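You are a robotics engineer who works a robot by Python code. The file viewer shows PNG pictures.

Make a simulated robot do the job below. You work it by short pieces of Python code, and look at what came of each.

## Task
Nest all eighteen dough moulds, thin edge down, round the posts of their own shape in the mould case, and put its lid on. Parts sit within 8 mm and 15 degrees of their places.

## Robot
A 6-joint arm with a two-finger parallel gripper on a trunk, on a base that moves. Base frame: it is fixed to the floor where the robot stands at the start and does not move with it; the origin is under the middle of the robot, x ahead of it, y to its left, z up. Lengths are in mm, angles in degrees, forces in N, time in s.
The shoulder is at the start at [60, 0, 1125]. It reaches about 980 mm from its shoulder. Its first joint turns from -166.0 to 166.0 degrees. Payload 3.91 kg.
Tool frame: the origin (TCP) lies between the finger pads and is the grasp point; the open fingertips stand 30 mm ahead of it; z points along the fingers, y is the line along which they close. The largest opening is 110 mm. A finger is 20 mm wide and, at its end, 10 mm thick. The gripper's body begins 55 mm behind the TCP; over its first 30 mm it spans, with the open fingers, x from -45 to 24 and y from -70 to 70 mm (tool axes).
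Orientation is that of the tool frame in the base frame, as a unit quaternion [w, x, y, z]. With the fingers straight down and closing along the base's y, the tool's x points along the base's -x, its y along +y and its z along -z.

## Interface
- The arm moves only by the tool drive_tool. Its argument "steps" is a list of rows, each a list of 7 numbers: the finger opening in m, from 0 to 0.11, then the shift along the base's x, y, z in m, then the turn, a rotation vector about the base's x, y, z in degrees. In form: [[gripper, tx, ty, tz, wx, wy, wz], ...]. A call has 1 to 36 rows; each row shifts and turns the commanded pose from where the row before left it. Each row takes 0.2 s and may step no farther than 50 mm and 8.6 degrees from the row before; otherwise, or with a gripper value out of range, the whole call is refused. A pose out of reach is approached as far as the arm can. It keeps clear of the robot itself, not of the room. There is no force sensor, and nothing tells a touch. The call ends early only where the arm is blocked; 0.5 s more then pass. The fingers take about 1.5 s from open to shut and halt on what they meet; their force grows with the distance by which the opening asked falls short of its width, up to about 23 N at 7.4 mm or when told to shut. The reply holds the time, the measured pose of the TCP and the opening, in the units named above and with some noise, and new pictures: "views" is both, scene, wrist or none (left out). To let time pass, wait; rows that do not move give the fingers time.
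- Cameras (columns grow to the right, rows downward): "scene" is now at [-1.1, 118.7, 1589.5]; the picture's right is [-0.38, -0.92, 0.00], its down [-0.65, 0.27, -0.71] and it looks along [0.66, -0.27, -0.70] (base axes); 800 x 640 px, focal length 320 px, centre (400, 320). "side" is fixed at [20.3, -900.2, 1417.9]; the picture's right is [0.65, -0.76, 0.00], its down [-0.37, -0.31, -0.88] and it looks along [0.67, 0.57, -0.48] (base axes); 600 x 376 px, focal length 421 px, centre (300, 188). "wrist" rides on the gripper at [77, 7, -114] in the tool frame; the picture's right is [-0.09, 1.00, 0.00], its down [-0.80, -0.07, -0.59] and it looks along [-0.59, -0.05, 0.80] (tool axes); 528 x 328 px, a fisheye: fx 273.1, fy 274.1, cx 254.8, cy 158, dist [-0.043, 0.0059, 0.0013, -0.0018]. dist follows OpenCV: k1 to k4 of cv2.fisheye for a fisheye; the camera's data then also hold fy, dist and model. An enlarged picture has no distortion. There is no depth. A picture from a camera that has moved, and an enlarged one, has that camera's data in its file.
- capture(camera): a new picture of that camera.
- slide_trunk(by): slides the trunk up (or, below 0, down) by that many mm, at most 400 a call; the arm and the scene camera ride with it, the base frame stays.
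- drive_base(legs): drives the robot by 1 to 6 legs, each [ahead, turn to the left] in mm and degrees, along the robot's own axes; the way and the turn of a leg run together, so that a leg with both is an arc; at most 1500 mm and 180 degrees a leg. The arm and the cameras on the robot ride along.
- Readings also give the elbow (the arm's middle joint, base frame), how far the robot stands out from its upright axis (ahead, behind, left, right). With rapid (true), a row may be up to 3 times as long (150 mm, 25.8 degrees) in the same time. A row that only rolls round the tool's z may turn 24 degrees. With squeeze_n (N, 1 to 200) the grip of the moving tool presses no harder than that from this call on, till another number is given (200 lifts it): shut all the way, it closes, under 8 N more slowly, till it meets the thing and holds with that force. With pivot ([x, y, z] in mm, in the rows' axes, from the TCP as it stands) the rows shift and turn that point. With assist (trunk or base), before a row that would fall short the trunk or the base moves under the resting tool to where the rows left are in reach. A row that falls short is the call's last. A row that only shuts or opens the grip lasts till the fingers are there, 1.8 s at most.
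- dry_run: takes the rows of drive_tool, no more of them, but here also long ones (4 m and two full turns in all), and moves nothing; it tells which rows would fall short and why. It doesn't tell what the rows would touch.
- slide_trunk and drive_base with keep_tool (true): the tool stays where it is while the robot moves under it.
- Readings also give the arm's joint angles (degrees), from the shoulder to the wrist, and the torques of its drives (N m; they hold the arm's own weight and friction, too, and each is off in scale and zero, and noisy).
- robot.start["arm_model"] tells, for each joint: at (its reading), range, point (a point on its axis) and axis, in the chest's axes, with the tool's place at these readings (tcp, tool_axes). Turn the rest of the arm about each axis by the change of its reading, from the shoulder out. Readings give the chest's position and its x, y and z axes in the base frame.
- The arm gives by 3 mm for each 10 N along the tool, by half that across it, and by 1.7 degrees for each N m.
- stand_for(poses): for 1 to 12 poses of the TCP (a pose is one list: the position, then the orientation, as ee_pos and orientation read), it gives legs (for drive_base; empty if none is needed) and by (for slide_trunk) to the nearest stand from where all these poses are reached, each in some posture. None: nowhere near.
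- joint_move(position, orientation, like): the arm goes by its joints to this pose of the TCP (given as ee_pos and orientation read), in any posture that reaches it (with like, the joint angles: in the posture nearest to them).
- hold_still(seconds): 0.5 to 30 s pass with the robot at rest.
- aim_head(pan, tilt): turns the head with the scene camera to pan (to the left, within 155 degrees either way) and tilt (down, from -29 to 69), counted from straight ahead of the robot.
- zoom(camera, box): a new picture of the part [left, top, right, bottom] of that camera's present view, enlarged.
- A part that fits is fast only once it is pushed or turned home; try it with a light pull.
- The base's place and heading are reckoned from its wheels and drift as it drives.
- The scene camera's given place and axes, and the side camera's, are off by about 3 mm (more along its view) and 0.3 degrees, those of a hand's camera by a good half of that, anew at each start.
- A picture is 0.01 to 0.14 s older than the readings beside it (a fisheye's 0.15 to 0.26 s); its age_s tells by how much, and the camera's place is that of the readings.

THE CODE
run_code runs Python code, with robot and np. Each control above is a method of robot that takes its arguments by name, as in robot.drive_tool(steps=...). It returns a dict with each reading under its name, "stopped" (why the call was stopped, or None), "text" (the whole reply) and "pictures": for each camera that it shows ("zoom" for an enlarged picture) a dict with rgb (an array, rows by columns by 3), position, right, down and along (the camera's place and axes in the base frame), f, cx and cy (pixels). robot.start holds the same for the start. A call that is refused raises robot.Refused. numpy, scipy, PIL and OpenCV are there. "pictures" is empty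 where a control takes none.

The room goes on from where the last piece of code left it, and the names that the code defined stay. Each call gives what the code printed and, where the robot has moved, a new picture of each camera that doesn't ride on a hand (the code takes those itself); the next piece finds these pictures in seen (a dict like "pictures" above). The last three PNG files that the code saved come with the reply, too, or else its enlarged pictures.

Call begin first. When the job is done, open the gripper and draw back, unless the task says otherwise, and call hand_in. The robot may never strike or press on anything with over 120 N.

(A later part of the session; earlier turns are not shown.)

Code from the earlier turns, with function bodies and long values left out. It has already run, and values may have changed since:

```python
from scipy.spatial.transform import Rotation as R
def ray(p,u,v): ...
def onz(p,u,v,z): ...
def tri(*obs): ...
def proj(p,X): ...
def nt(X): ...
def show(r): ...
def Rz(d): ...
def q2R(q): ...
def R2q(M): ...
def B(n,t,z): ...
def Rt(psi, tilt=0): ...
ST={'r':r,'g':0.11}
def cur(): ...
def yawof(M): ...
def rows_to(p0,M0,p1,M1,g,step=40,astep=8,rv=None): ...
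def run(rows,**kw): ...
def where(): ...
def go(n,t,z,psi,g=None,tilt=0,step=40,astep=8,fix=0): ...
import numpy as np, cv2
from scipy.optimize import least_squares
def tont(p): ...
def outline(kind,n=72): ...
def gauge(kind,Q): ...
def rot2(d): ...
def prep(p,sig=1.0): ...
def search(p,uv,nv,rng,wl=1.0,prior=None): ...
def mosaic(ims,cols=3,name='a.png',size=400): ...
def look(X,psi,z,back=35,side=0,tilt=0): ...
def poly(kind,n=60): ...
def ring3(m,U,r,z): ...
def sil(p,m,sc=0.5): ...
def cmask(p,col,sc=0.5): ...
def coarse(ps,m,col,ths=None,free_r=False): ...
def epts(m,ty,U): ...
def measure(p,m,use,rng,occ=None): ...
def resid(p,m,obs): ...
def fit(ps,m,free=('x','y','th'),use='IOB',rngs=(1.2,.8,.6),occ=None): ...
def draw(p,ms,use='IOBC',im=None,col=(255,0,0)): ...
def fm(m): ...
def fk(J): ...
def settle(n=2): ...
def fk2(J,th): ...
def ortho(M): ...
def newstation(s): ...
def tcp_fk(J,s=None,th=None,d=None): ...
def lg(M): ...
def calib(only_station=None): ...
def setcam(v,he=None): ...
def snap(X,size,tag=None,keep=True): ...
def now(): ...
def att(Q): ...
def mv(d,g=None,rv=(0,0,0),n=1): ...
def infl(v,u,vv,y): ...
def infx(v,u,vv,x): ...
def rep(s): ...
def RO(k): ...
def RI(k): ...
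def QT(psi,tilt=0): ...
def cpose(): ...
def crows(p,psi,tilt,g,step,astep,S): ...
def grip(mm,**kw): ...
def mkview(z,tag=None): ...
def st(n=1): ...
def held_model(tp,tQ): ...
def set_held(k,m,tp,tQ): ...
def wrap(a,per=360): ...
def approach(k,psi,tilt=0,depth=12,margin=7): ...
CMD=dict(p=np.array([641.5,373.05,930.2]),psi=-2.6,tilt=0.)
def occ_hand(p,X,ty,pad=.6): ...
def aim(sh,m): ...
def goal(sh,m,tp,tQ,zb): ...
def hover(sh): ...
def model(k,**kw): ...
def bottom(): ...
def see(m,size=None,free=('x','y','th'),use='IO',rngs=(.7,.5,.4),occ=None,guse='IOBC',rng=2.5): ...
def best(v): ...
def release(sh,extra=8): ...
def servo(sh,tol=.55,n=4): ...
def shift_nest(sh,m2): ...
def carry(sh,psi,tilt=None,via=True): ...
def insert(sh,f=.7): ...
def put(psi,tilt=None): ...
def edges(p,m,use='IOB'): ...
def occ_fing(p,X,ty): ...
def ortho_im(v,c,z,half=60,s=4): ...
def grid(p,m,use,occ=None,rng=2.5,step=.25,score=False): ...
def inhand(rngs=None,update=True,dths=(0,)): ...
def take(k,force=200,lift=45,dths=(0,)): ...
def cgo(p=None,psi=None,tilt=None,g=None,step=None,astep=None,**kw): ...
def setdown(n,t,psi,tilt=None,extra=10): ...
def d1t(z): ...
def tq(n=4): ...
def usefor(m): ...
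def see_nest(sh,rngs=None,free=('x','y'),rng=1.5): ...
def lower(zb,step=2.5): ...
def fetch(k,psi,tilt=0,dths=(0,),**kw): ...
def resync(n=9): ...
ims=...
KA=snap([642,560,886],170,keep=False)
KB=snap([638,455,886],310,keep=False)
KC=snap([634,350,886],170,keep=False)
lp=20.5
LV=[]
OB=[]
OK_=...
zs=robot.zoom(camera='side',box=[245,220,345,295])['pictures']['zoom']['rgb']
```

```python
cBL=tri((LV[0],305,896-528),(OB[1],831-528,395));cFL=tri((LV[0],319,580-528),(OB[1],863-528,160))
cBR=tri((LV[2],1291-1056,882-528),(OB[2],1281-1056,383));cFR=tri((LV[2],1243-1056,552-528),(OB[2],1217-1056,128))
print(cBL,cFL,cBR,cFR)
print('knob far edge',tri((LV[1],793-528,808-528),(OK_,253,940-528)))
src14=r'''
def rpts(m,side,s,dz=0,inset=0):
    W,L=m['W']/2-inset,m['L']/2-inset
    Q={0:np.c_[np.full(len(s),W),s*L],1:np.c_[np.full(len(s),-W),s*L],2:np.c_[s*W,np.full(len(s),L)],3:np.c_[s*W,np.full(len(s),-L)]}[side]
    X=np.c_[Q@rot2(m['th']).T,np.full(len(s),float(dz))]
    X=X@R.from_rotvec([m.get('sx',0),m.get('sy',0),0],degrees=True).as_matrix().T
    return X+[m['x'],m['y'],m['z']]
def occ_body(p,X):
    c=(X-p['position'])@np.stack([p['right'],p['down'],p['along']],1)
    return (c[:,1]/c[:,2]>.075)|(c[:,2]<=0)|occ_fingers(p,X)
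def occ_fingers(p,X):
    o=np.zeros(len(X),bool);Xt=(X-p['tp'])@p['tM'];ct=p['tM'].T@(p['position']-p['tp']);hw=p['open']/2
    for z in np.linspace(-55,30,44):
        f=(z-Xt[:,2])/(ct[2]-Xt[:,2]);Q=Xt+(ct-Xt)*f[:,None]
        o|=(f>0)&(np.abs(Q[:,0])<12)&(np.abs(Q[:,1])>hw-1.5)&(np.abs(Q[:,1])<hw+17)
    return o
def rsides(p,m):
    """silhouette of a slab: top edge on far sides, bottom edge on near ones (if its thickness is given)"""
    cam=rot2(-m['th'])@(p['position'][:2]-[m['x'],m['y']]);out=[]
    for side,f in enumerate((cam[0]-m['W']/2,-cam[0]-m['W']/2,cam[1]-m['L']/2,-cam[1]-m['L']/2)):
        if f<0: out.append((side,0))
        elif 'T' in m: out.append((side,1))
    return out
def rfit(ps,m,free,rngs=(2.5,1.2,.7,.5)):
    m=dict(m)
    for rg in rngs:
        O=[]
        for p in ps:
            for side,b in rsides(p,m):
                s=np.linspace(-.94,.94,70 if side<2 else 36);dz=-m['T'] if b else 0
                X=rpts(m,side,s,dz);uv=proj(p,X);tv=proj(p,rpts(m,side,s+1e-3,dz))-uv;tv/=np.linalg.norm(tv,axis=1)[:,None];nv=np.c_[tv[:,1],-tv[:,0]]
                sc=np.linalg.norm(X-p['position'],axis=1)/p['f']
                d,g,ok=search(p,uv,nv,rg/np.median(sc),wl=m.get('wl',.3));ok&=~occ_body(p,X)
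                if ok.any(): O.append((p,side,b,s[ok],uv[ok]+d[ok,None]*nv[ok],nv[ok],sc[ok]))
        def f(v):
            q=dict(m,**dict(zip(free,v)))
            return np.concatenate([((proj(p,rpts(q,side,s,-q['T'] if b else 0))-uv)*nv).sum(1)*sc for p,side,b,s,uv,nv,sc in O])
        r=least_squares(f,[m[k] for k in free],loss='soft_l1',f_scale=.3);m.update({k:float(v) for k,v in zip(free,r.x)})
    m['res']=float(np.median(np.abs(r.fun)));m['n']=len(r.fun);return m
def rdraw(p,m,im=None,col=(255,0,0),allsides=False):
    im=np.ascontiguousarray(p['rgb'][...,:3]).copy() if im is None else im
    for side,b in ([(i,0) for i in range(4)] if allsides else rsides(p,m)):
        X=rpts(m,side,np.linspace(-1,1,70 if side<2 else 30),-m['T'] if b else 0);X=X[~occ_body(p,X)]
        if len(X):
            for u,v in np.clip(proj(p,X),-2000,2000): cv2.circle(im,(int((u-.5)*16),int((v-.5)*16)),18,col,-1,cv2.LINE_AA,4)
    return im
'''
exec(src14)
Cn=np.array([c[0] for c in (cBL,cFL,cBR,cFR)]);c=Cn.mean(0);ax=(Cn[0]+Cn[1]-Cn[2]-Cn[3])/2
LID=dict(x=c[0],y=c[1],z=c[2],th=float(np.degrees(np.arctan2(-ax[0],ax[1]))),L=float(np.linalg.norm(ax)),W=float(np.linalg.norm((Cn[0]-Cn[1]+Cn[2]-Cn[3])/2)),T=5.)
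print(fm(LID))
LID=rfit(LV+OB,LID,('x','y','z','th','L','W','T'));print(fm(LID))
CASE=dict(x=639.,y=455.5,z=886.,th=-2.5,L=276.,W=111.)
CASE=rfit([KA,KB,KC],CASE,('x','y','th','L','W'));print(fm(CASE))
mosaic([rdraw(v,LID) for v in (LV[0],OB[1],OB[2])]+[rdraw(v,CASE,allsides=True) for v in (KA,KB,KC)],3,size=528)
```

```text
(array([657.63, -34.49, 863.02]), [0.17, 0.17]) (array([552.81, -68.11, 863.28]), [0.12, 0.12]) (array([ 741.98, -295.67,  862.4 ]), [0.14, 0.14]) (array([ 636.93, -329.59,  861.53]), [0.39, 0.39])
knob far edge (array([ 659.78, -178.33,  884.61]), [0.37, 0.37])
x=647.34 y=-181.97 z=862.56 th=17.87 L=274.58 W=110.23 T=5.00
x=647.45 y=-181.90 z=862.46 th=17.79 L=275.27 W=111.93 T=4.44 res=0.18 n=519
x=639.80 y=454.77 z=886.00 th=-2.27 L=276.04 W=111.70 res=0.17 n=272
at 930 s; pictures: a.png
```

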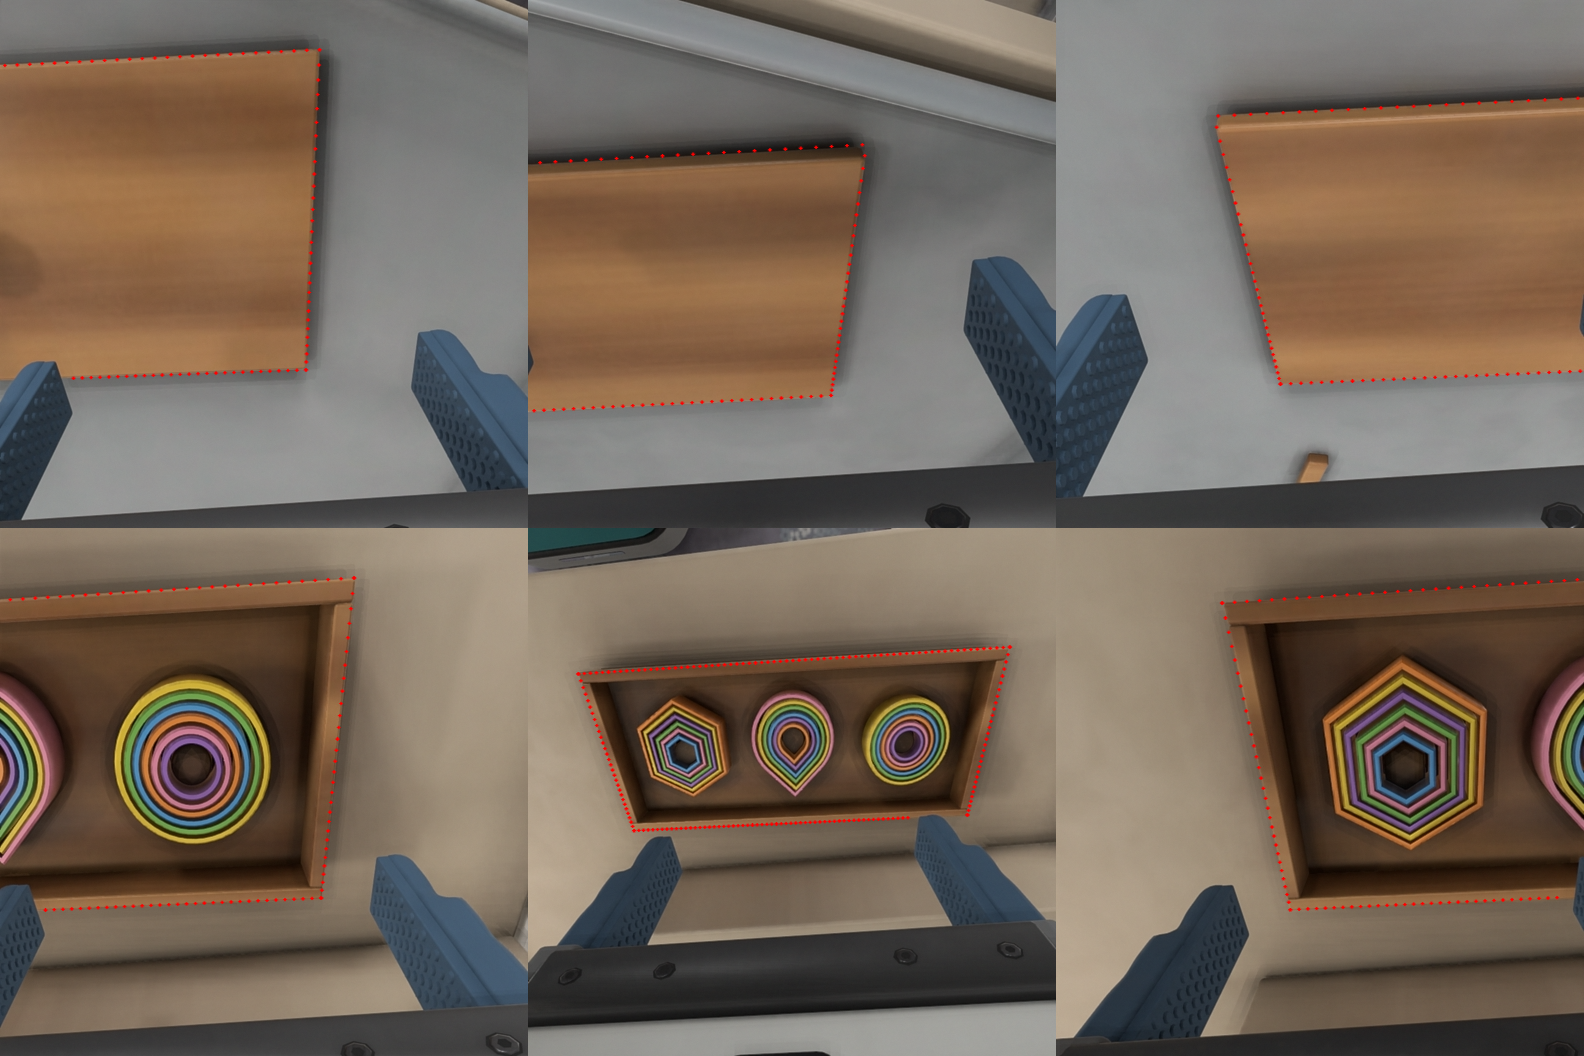

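```python
cgo([650,150,975],-2.5,0)
KV=[KA,KC]
def corners(m,z=None,size=90):
    out=[]
    for sg in (1,-1):
        X=rpts(m,1,np.array([sg*.86]))[0]+[12,0,0];out.append(snap(X,size,keep=False))
    return out
cgo([639,455,975]);cgo([659,454,945]);st(2);KH=corners(CASE)
for dn,dt,ps,ti in ((-25,-90,-2.5,-15),(-25,90,-2.5,-15)):
    d=rot2(-2.5)@np.array([dn,dt]);cgo(z=960);cgo([639+d[0],455+d[1],950],ps,ti);st()
    d=rot2(-2.5)@np.array([-5,dt*1.2]);KV.append(snap([639+d[0],455+d[1],886],140,keep=False))
cgo([639,455,965],tilt=0)
C2_=rfit(KV,CASE,('x','y','z','th','L','W'));print(fm(C2_))
mosaic([rdraw(v,C2_,allsides=True) for v in KV[2:]+KH],2,size=600)
```

```text
x=639.85 y=454.77 z=886.30 th=-2.24 L=276.05 W=111.78 res=0.14 n=283
at 943 s; pictures: scene, side, a.png
```

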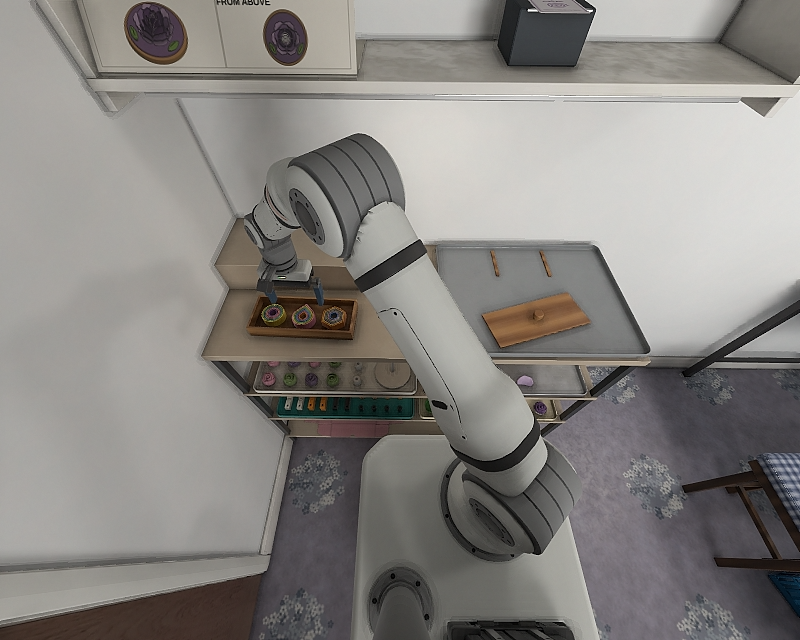

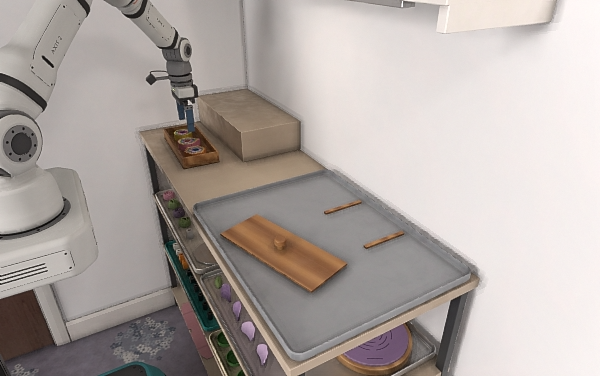

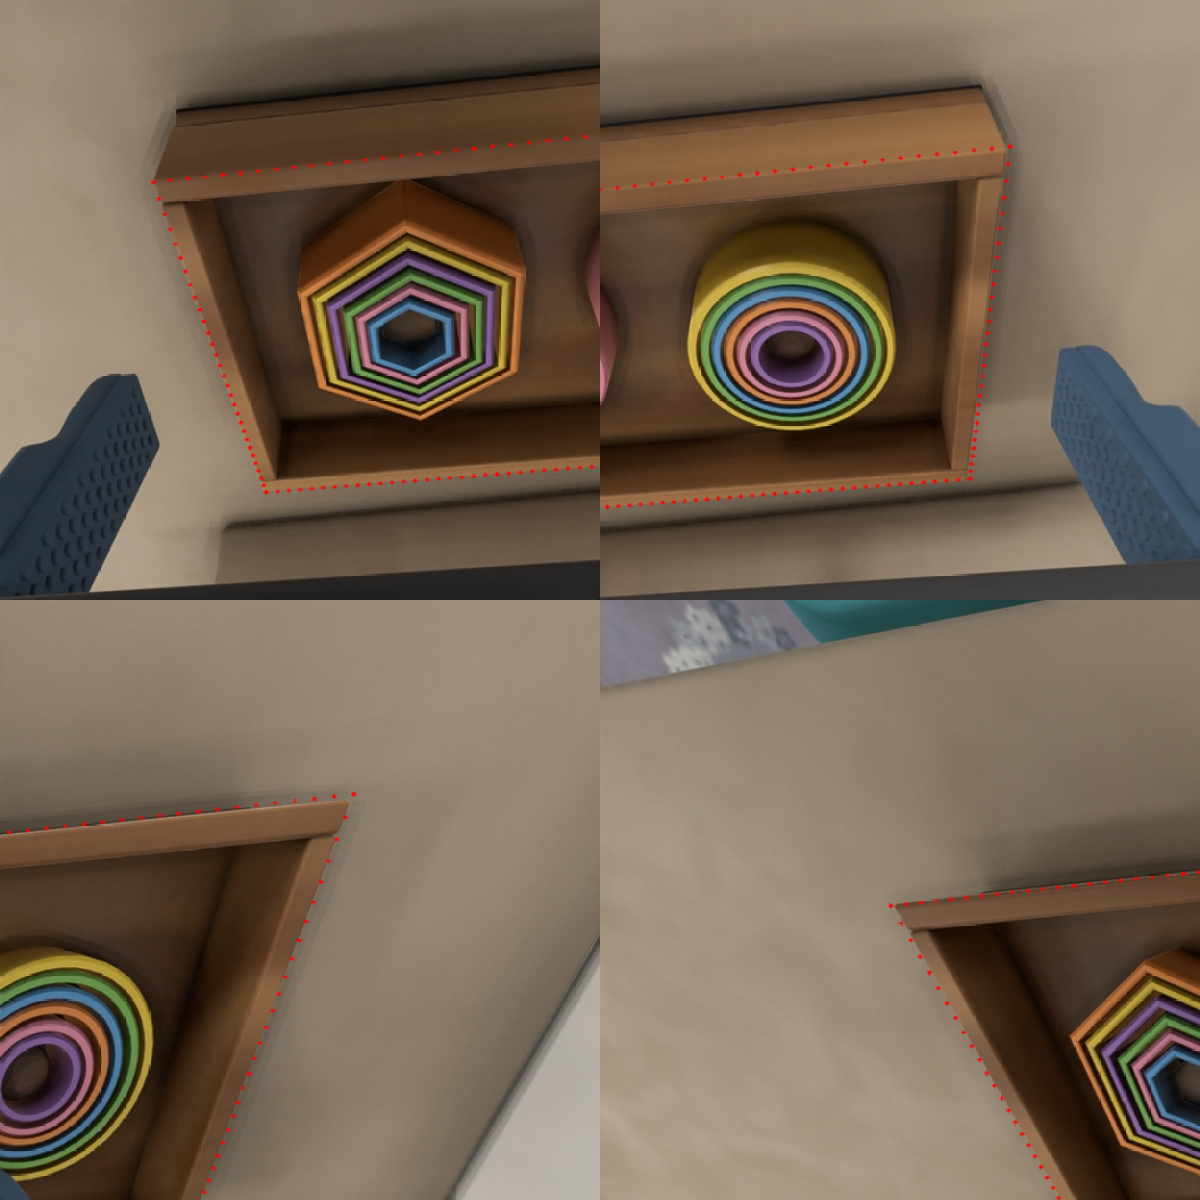

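```python
CASE=C2_
resync(6)
cgo([650,150,965]);cgo([LID['x'],LID['y'],965],LID['th'],0,g=.042);cgo(z=925);print(st(2))
LC=corners(LID);q=rfit(LC+[snap([LID['x'],LID['y'],863],130,keep=False)],LID,('x','y','th'));print(fm(q))
kv=snap([LID['x'],LID['y'],880],55,keep=False)
km=dict(k='R',x=q['x'],y=q['y'],z=885.,th=0,ro=12.,ri=5.,h=12.,ch=1.5)
km=fit([kv],grid(kv,km,'OB',None,2.5),free=('x','y','ro'),use='OB');print(fm(km))
mosaic([rdraw(v,q) for v in LC]+[draw(kv,[km],'OB')],3,size=500)
```

```text
resync [ 0.46 -0.83 -0.65  0.02  0.37  0.  ]
[ 0.33 -0.38  0.39  0.04  0.34 -0.18]
x=647.09 y=-181.96 z=862.46 th=17.63 L=275.27 W=111.93 T=4.44 res=0.10 n=144
k=R x=647.33 y=-182.06 z=885.00 th=0 ro=12.81 ri=5.00 h=12.00 ch=1.50 res=0.05 n=64
at 949 s; pictures: scene, side, a.png
```

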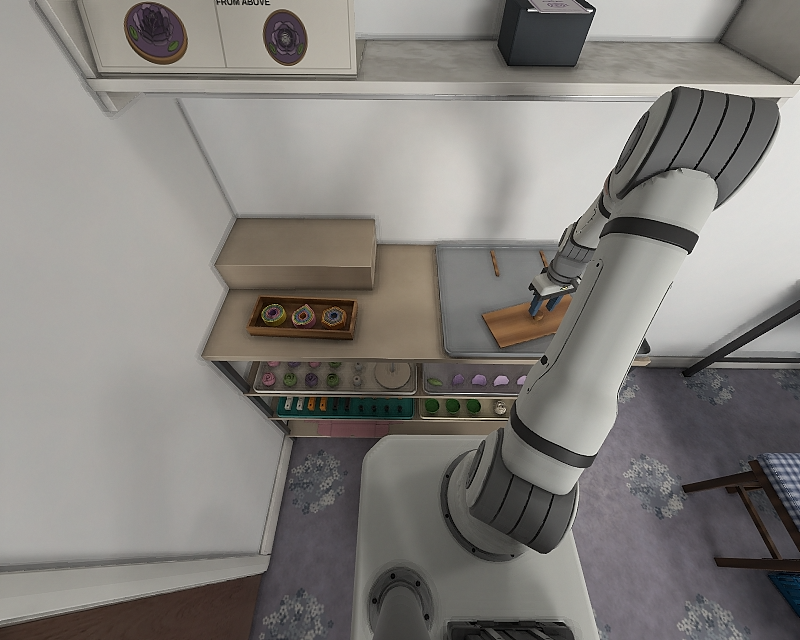

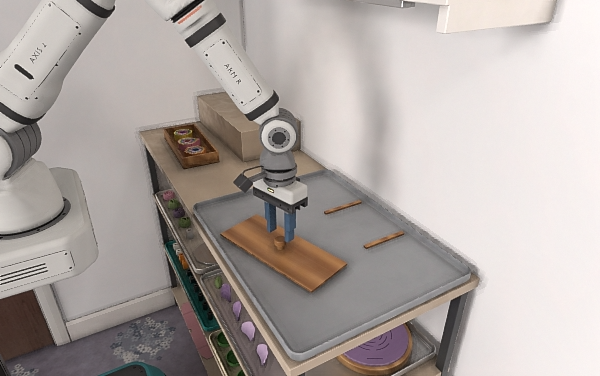

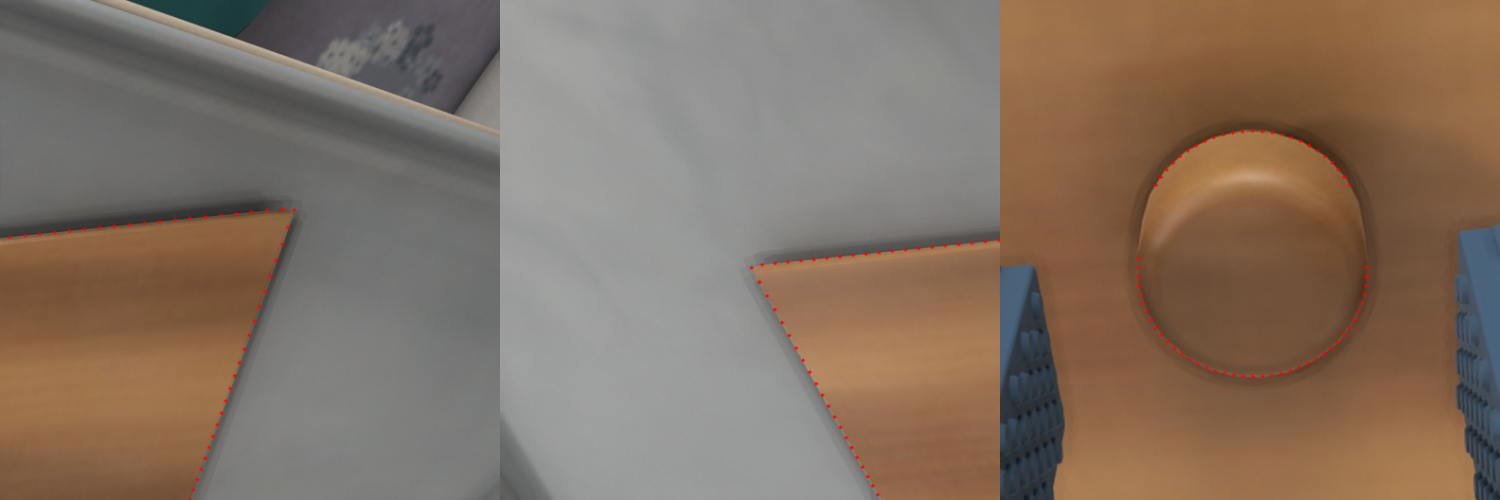

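```python
LID=q
cgo([q['x']-.2,q['y']+.2,905],q['th']+.1,step=10);cgo(z=896.5,step=3);print(st())
print(grip(0,squeeze_n=200));print(st(),ST['r']['opening'])
LH={}
def lid_set(m,tp,tQ):
    A=R.from_rotvec([m.get('sx',0),m.get('sy',0),0],degrees=True).as_matrix()@Rz(m['th'])
    LH.update(c=tQ.T@(np.array([m['x'],m['y'],m['z']])-tp),A=tQ.T@A)
def lid_model(tp,tQ):
    c=tp+tQ@LH['c'];A=tQ@LH['A'];th=np.degrees(np.arctan2(A[1,0],A[0,0]));rv=np.degrees(lg(A@Rz(th).T))
    return dict(LID,x=c[0],y=c[1],z=c[2],th=th,sx=rv[0],sy=rv[1])
def lid_views(m):
    vs=corners(m)
    for sg in (1,-1): vs.append(snap(rpts(m,0,np.array([sg*.75]))[0]+[-10,0,0],110,keep=False))
    vs.append(snap([m['x'],m['y'],m['z']],130,keep=False));return vs
def lid_see(free=('x','y','z','th','sx','sy'),rngs=(2.5,1.5,.8,.5),update=False):
    w=setcam(mkview(ST['w']));m0=lid_model(w['tp'],w['tM']);vs=lid_views(m0);m=rfit(vs,m0,free,rngs)
    print('lid moved',np.array([m[k]-m0[k] for k in('x','y','z','th','sx','sy')]),'tilt %.2f %.2f res %.2f n %d'%(m['sx'],m['sy'],m['res'],m['n']))
    if update: lid_set(m,w['tp'],w['tM'])
    return m,vs
w=setcam(mkview(ST['w']));lid_set(LID,w['tp'],w['tM'])
m,vs0=lid_see(update=True);print(LH['c'])
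cgo(dz=6,step=2);cgo(dz=24,step=8);st()
m,vs=lid_see()
mosaic([rdraw(v,m) for v in vs]+[robot.zoom(camera='side',box=[205,170,365,300])['pictures']['zoom']['rgb']],3,size=500)
```

```text
[-0.32  0.71  0.33 -0.05  0.27 -0.03]
24.9
[-0.18  0.66 -0.08 -0.    0.36 -0.03] 24.9
lid moved [-0.63  1.64  0.12  0.05 -0.31 -0.03] tilt -0.31 -0.03 res 0.04 n 201
[-0.19  0.97 33.88]
lid moved [-0.02 -0.15 -0.03  0.03  0.06  0.01] tilt -0.26 -0.02 res 0.03 n 203
at 955 s; pictures: scene, side, a.png
```

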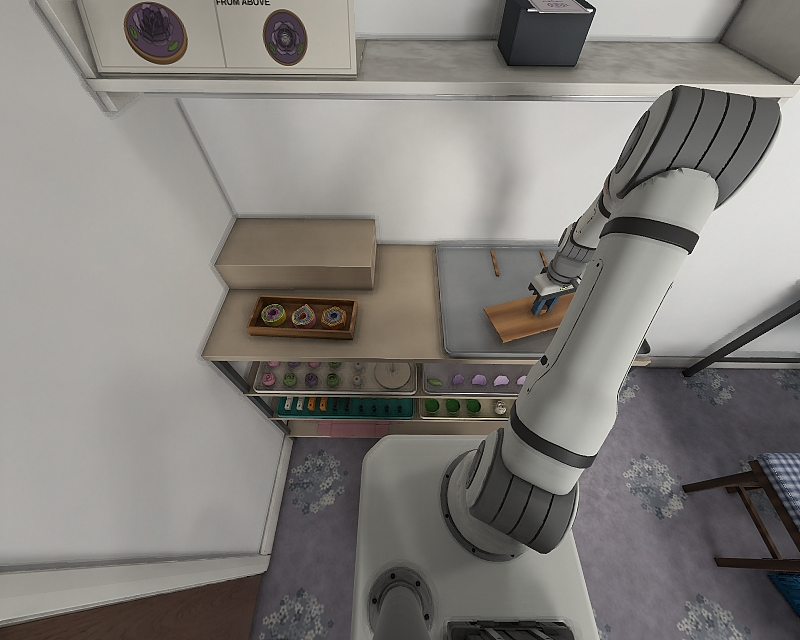

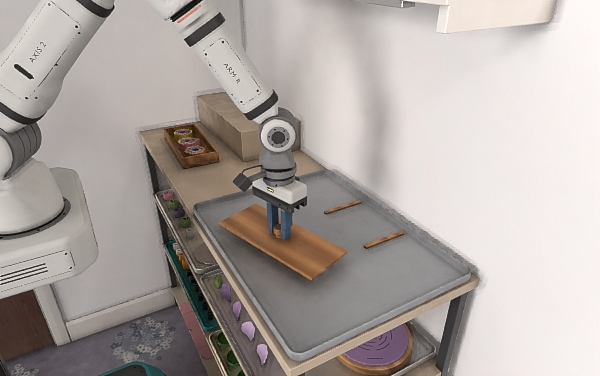

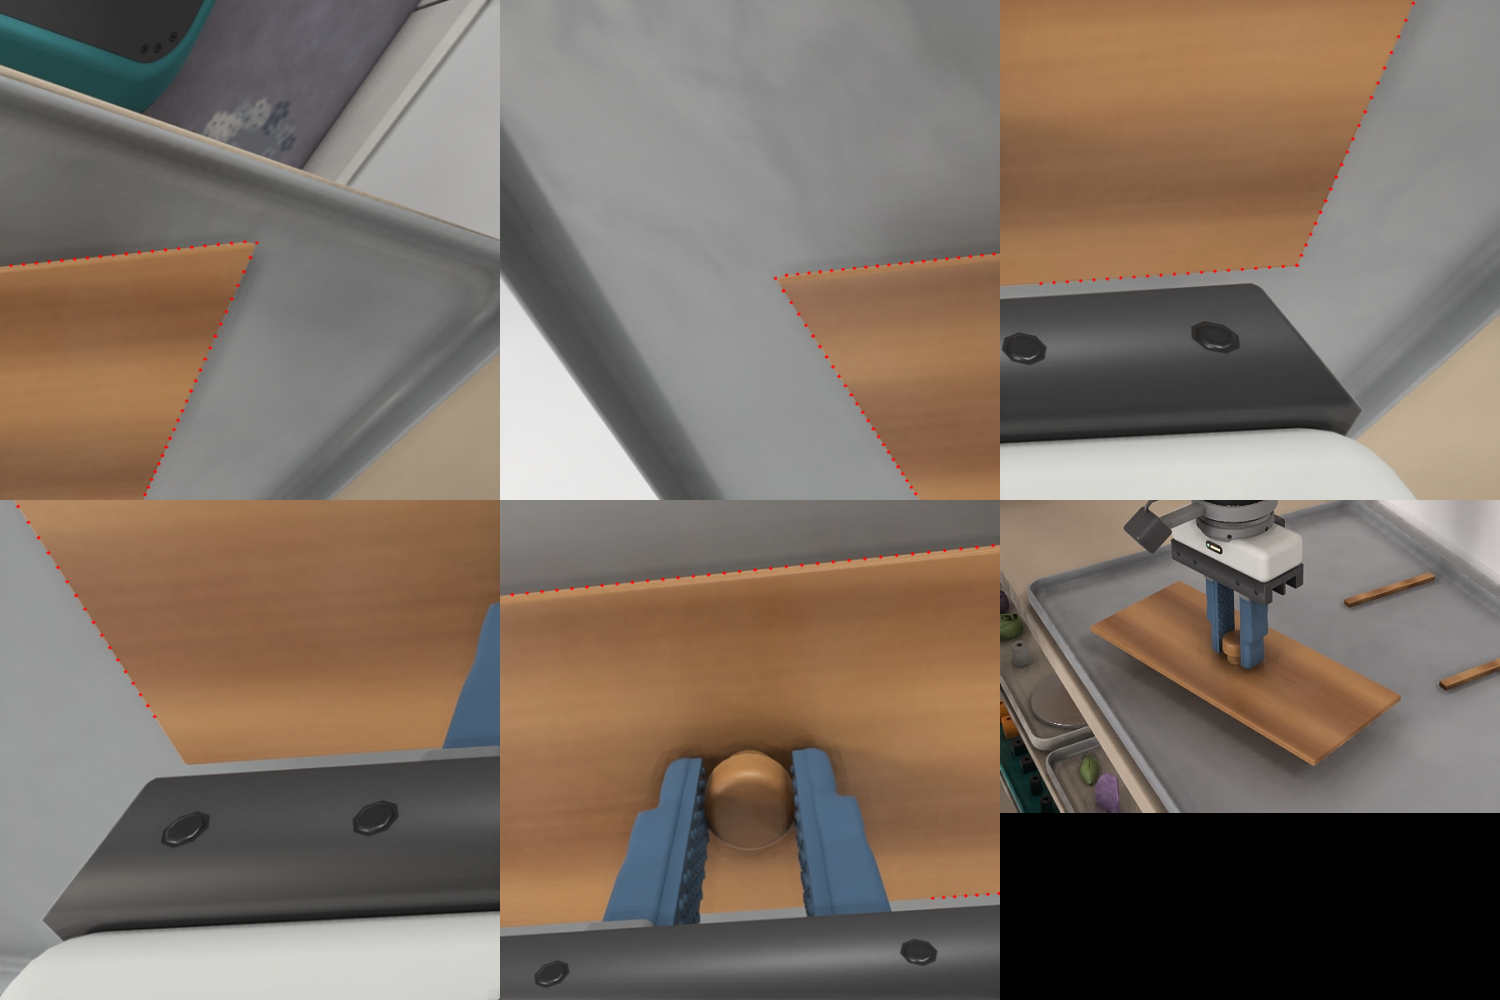

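```python
psi=CMD['psi']+CASE['th']-m['th']
cgo(z=958,step=12);cgo([645,100,958],psi,step=18,astep=3);cgo([660,455,958],step=18);cgo(z=945,step=6);print(st(2))
w=setcam(mkview(ST['w']));m0=lid_model(w['tp'],w['tM']);vs=lid_views(m0)
def occ_lid(p,X,m):
    f=(m['z']-X[:,2])/(p['position'][2]-X[:,2]);Q=(X[:,:2]+(p['position'][:2]-X[:,:2])*f[:,None]-[m['x'],m['y']])@rot2(m['th'])
    return (np.abs(Q[:,0])<m['W']/2+2.5)&(np.abs(Q[:,1])<m['L']/2+2.5)
m=rfit(vs,m0,('x','y','z','th','sx','sy'));print('lid',fm(m),np.array([m[k]-m0[k] for k in('x','y','z','th','sx','sy')]))
mosaic([rdraw(v,CASE,rdraw(v,m),(0,255,0),True) for v in vs[:2]+vs[4:]]+[ST['w']['rgb']],2,size=700)
```

```text
[ 0.64  0.15  0.34  0.26  0.02 -0.04]
lid x=660.59 y=455.74 z=911.21 th=-2.22 L=275.27 W=111.93 T=4.44 res=0.04 n=204 sx=0.03 sy=-0.24 [-0.07 -0.48 -0.09  0.05  0.2   0.  ]
at 966 s; pictures: scene, side, a.png
```

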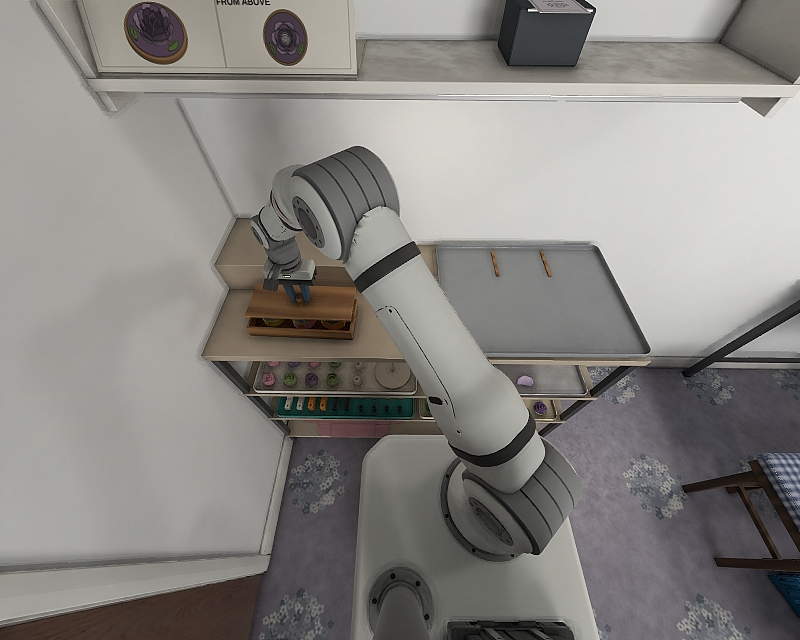

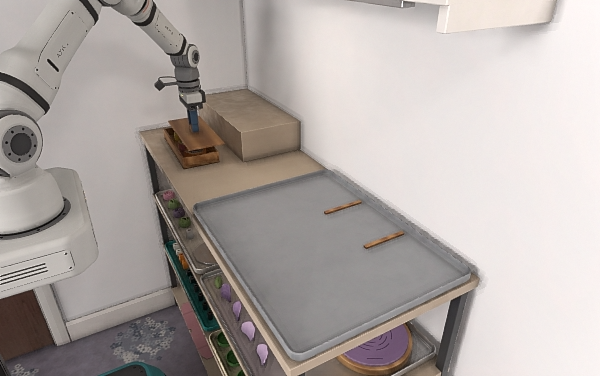

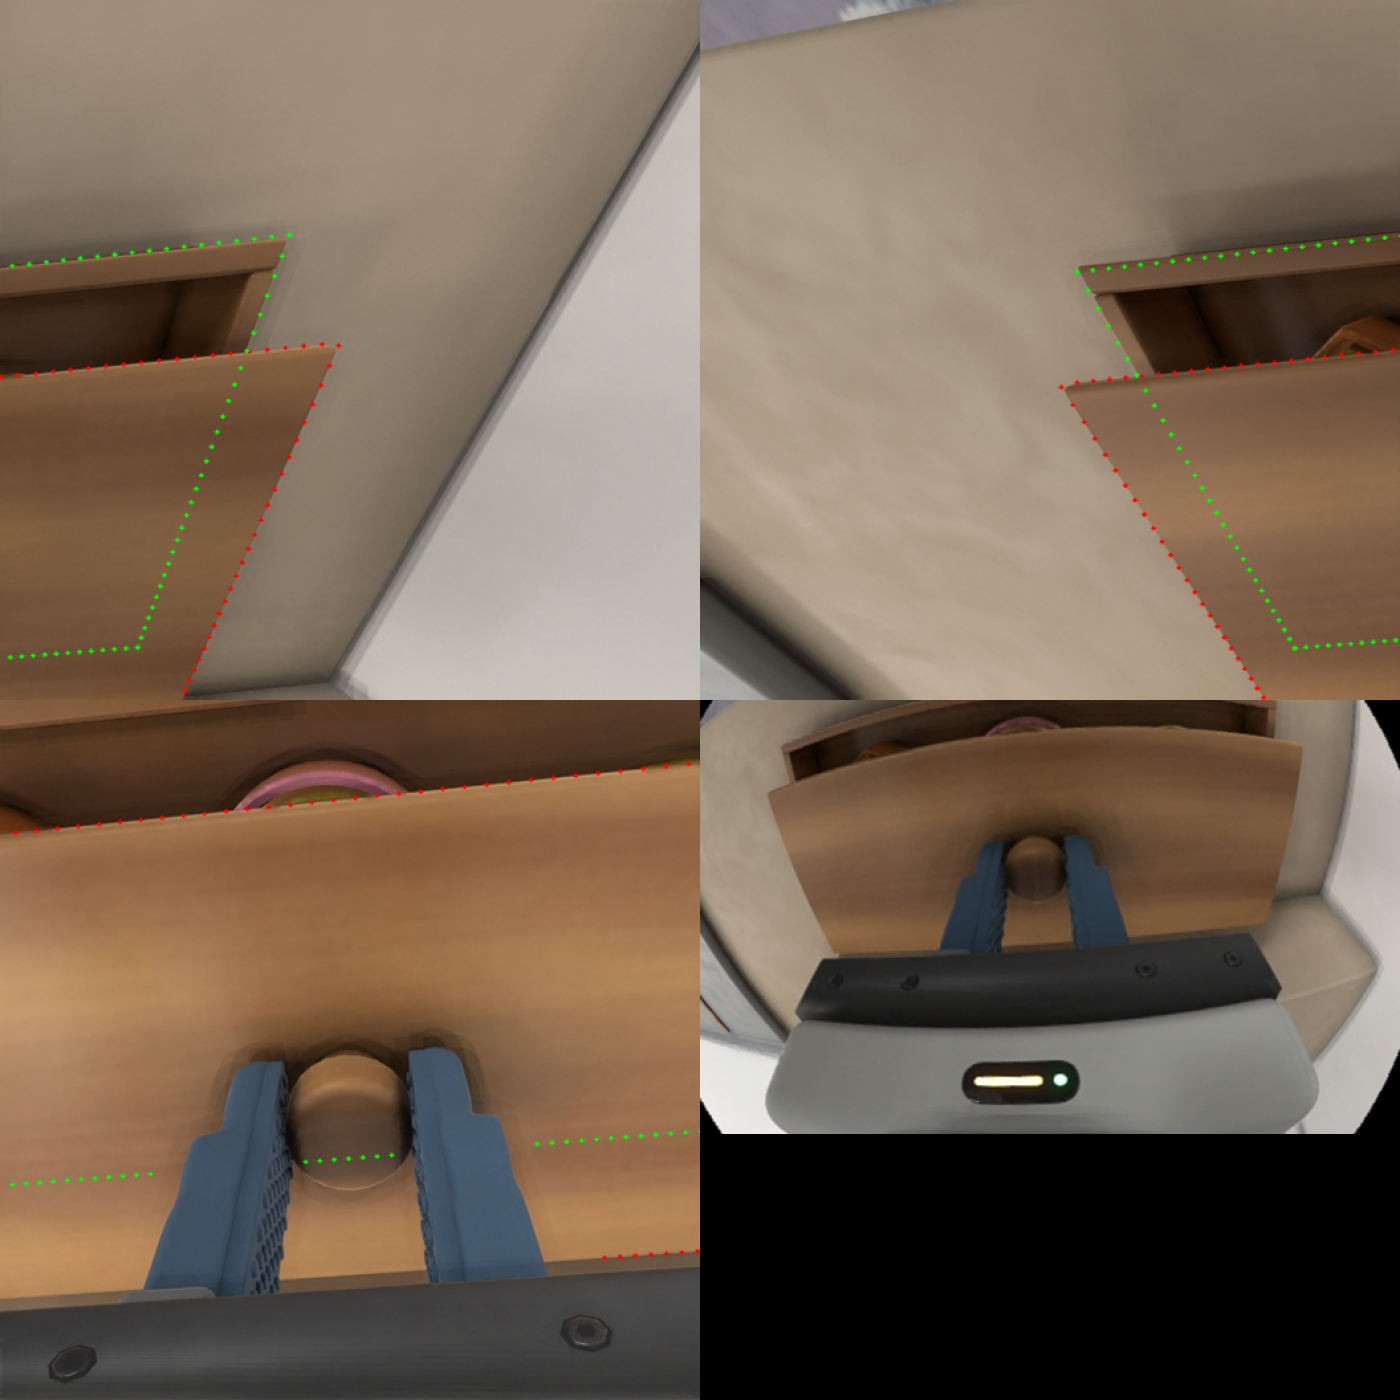

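```python
s=528/700
A=onz(vs[0],286.5*s,239*s,886);Bc=onz(vs[1],379*s,266*s,886);print(A,Bc,np.linalg.norm(A-Bc))
ax=A-Bc;thc=np.degrees(np.arctan2(-ax[0],ax[1]));cc=(A+Bc)[:2]/2+rot2(thc)@np.array([55.7,0]);print('case',cc,thc)
mf=rfit(vs,dict(m,sx=0,sy=0),('x','y','z','th'));print('lid flat',fm(mf))
# front edge of lid, for like-with-like
fe=rpts(m,1,np.array([1.,-1.]),-4.4);print('lid front corners',fe)
```

```text
[590.06 594.66 886.  ] [577.52 320.1  886.  ] 274.85005218493063
case [639.43 454.84] -2.616241724719874
lid flat x=660.61 y=455.84 z=911.22 th=-2.25 L=275.27 W=111.93 T=4.44 res=0.09 n=204 sx=0 sy=0
lid front corners [[610.02 595.45 906.68]
 [599.35 320.38 906.47]]
at 966 s; pictures: none, as the robot has not moved
```

```python
lid_set(m,w['tp'],w['tM'])
cgo(CMD['p']+[-21.15,-.95,0],CMD['psi']-.35,step=7);cgo(dz=-15,step=4);print(st(2))
w=setcam(mkview(ST['w']));m0=lid_model(w['tp'],w['tM']);vs=corners(m0,size=50)+[snap(rpts(m0,1,np.array([0.]))[0],50,keep=False)]
print(fm(m0));T0=tq();print(T0)
CS=dict(CASE,x=639.45,y=454.85,th=-2.6,L=274.9,W=111.4,z=886.)
zs=robot.zoom(camera='side',box=[155,110,235,180])['pictures']['zoom']['rgb']
zc=robot.zoom(camera='scene',box=[235,280,370,350])['pictures']['zoom']['rgb']
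mosaic([rdraw(v,CS,rdraw(v,m0),(0,255,0),True) for v in vs]+[v['rgb'] for v in vs],3,size=500)
mosaic([zs,zc],2,'b.png',size=750)
```

```text
[ 0.55  0.53  0.06  0.21  0.05 -0.2 ]
x=639.37 y=455.03 z=896.07 th=-2.74 L=275.27 W=111.93 T=4.44 res=0.10 n=144 sx=-0.02 sy=-0.21
[ -0.4  -28.07  -0.17  -7.65  -0.17   0.18   0.07]
at 972 s; pictures: scene, side, a.png, b.png
```

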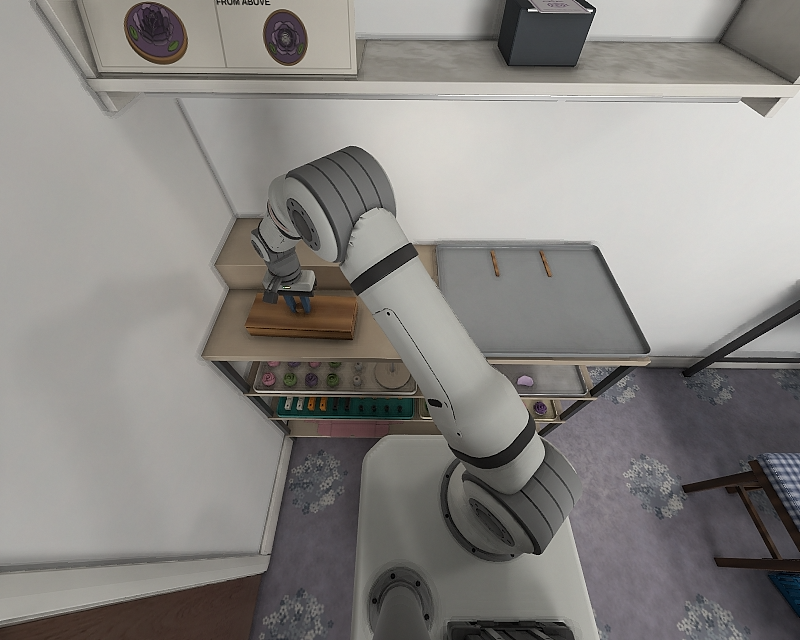

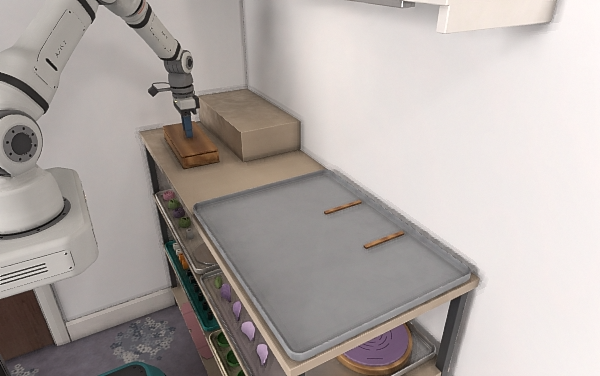

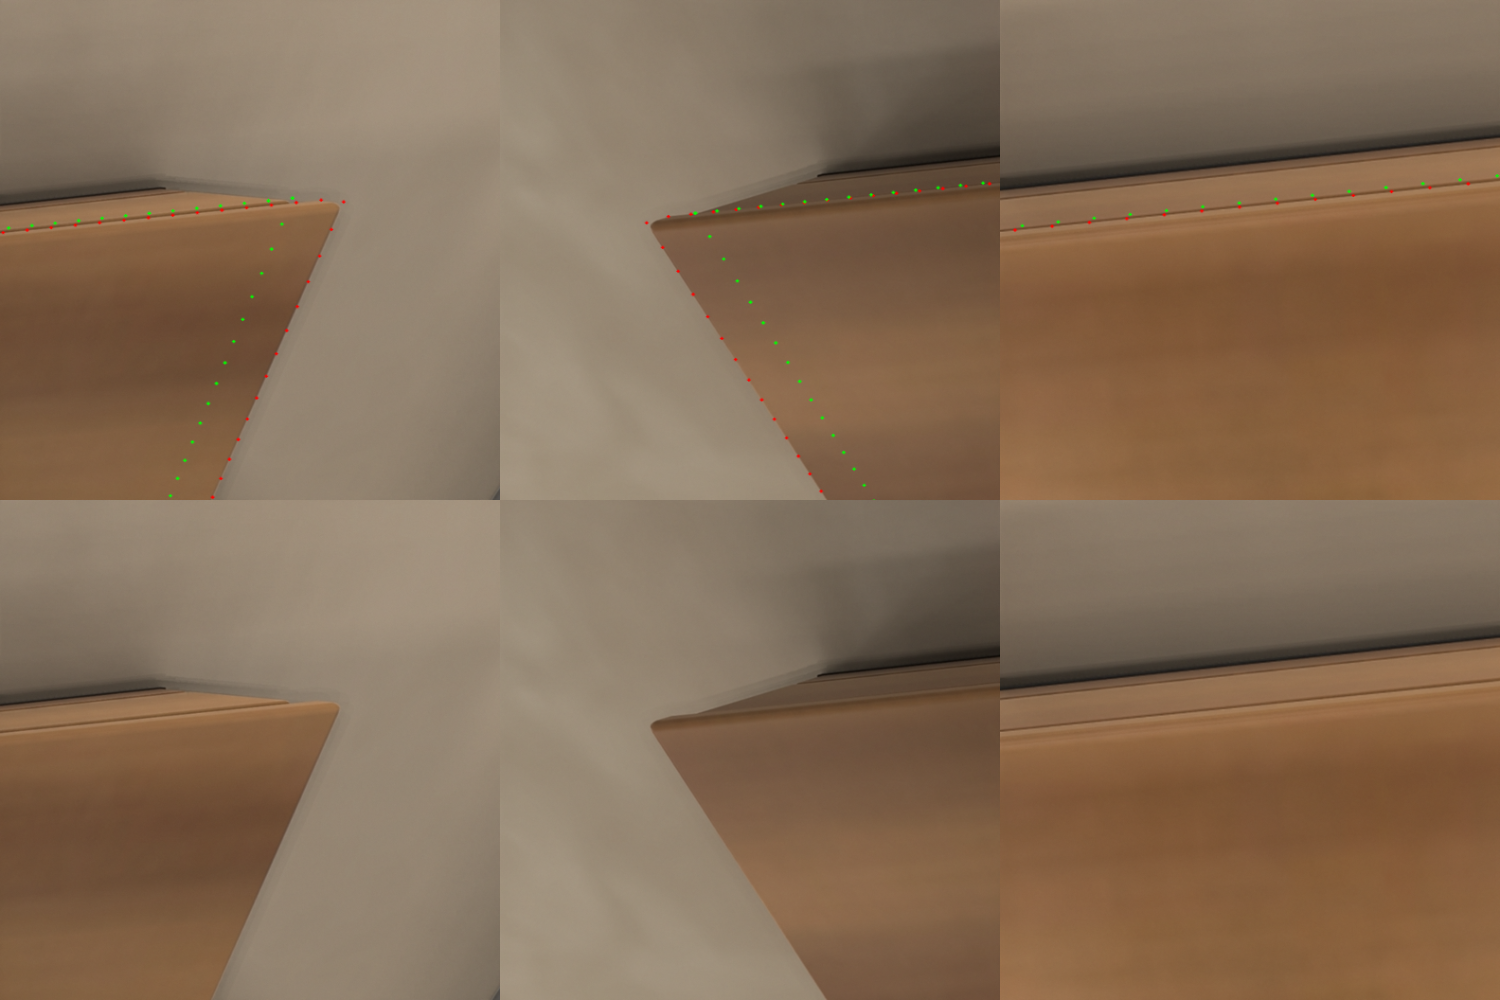

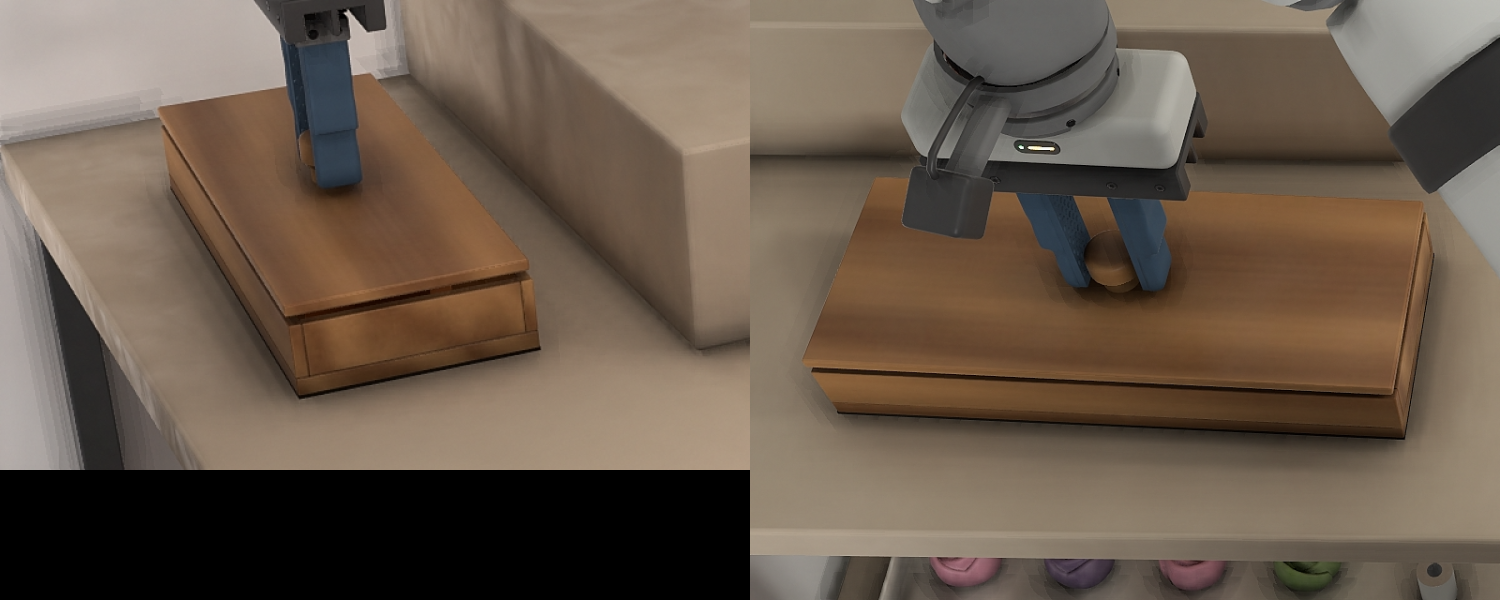

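```python
cgo(psi=CMD['psi']+.1)
for i in range(8):
    cgo(dz=-1);t=tq(2);e=st();w=setcam(mkview(ST['w']));m0=lid_model(w['tp'],w['tM'])
    print('top cmd %.1f'%lid_model(*cpose())['z'],'dtq',(t-T0)[[0,1,3,4,5]],'err',e[:3])
    if t[1]-T0[1]>3: break
m,vs=lid_see(rngs=(1.2,.8,.5));print(fm(m))
zs=robot.zoom(camera='side',box=[155,110,235,180])['pictures']['zoom']['rgb']
zc=robot.zoom(camera='scene',box=[235,280,370,350])['pictures']['zoom']['rgb']
mosaic([zs,zc],2,'b.png',size=750)
```

```text
top cmd 895.0 dtq [ 0.02 -0.    0.03  0.01  0.01] err [0.47 0.63 0.29]
top cmd 894.0 dtq [ 0.01 -0.09  0.13  0.05  0.01] err [-0.44  1.17 -0.74]
top cmd 893.0 dtq [ 0.02 -0.13  0.   -0.    0.01] err [ 0.47  0.74 -0.13]
top cmd 892.0 dtq [ 0.1  -0.3   0.35  0.08 -0.07] err [ 0.19  0.76 -0.17]
top cmd 891.0 dtq [ 0.37  1.71  1.17 -0.14  0.14] err [0.31 0.06 0.2 ]
top cmd 890.0 dtq [ 0.22  2.92  1.6   0.03 -0.18] err [0.7  0.43 1.55]
top cmd 889.0 dtq [-0.81  4.58  2.66  0.09  0.3 ] err [ 0.37 -0.1   1.82]
lid moved [ 0.52  0.93 -0.03 -0.05 -0.53  0.39] tilt -0.65 0.08 res 0.05 n 188
x=639.82 y=455.44 z=889.92 th=-2.65 L=275.27 W=111.93 T=4.44 res=0.05 n=188 sx=-0.65 sy=0.08
at 986 s; pictures: scene, side, b.png
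```

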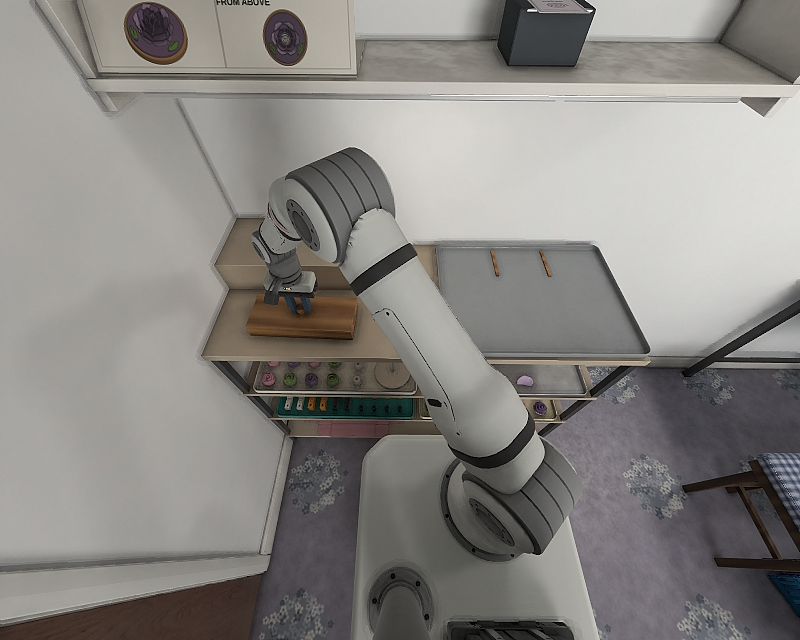

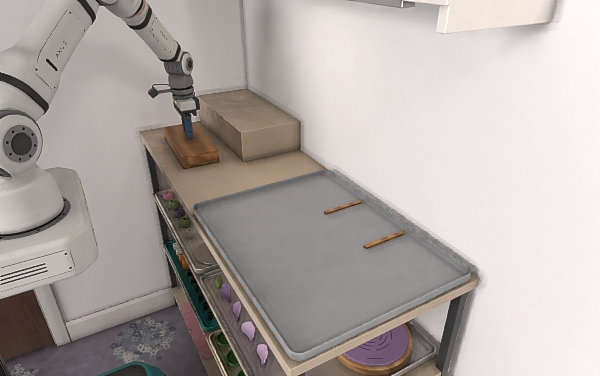

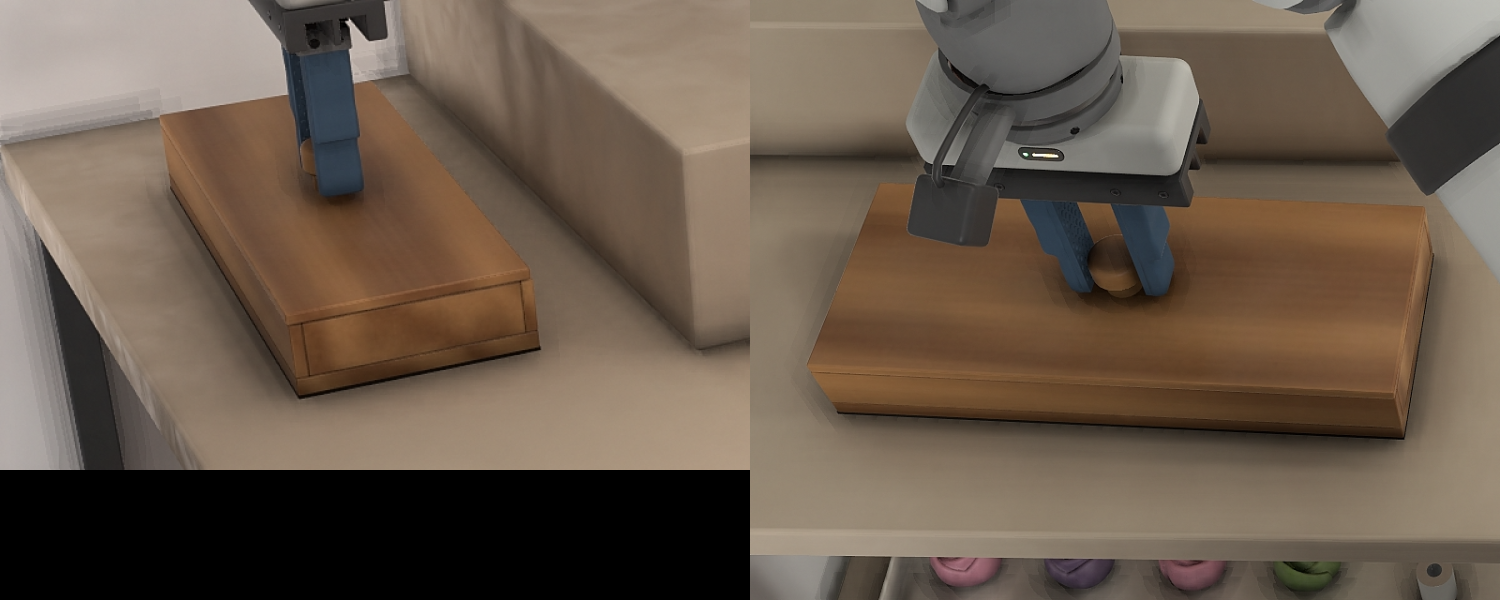

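```python
cgo(dz=1.5);grip(50);settle(1);cgo(dz=30,step=6);cgo(z=985,g=.11)
ims=[]
for n,t,ps,ti,X in ((600,365,-2.5,-20,[584,350,880]),(605,545,-2.5,-20,[590,560,880]),(635,335,87.5,-15,[634,318,882]),(690,420,150,-10,[692,400,882])):
    cgo(z=985);cgo([n,t,985],ps,ti);cgo(z=965);st();ims.append(snap(X,130,keep=False)['rgb'])
cgo(z=990);cgo([630,250,990],0,0)
mosaic(ims,2,size=528)
```

```text
at 1010 s; pictures: scene, side, a.png
```

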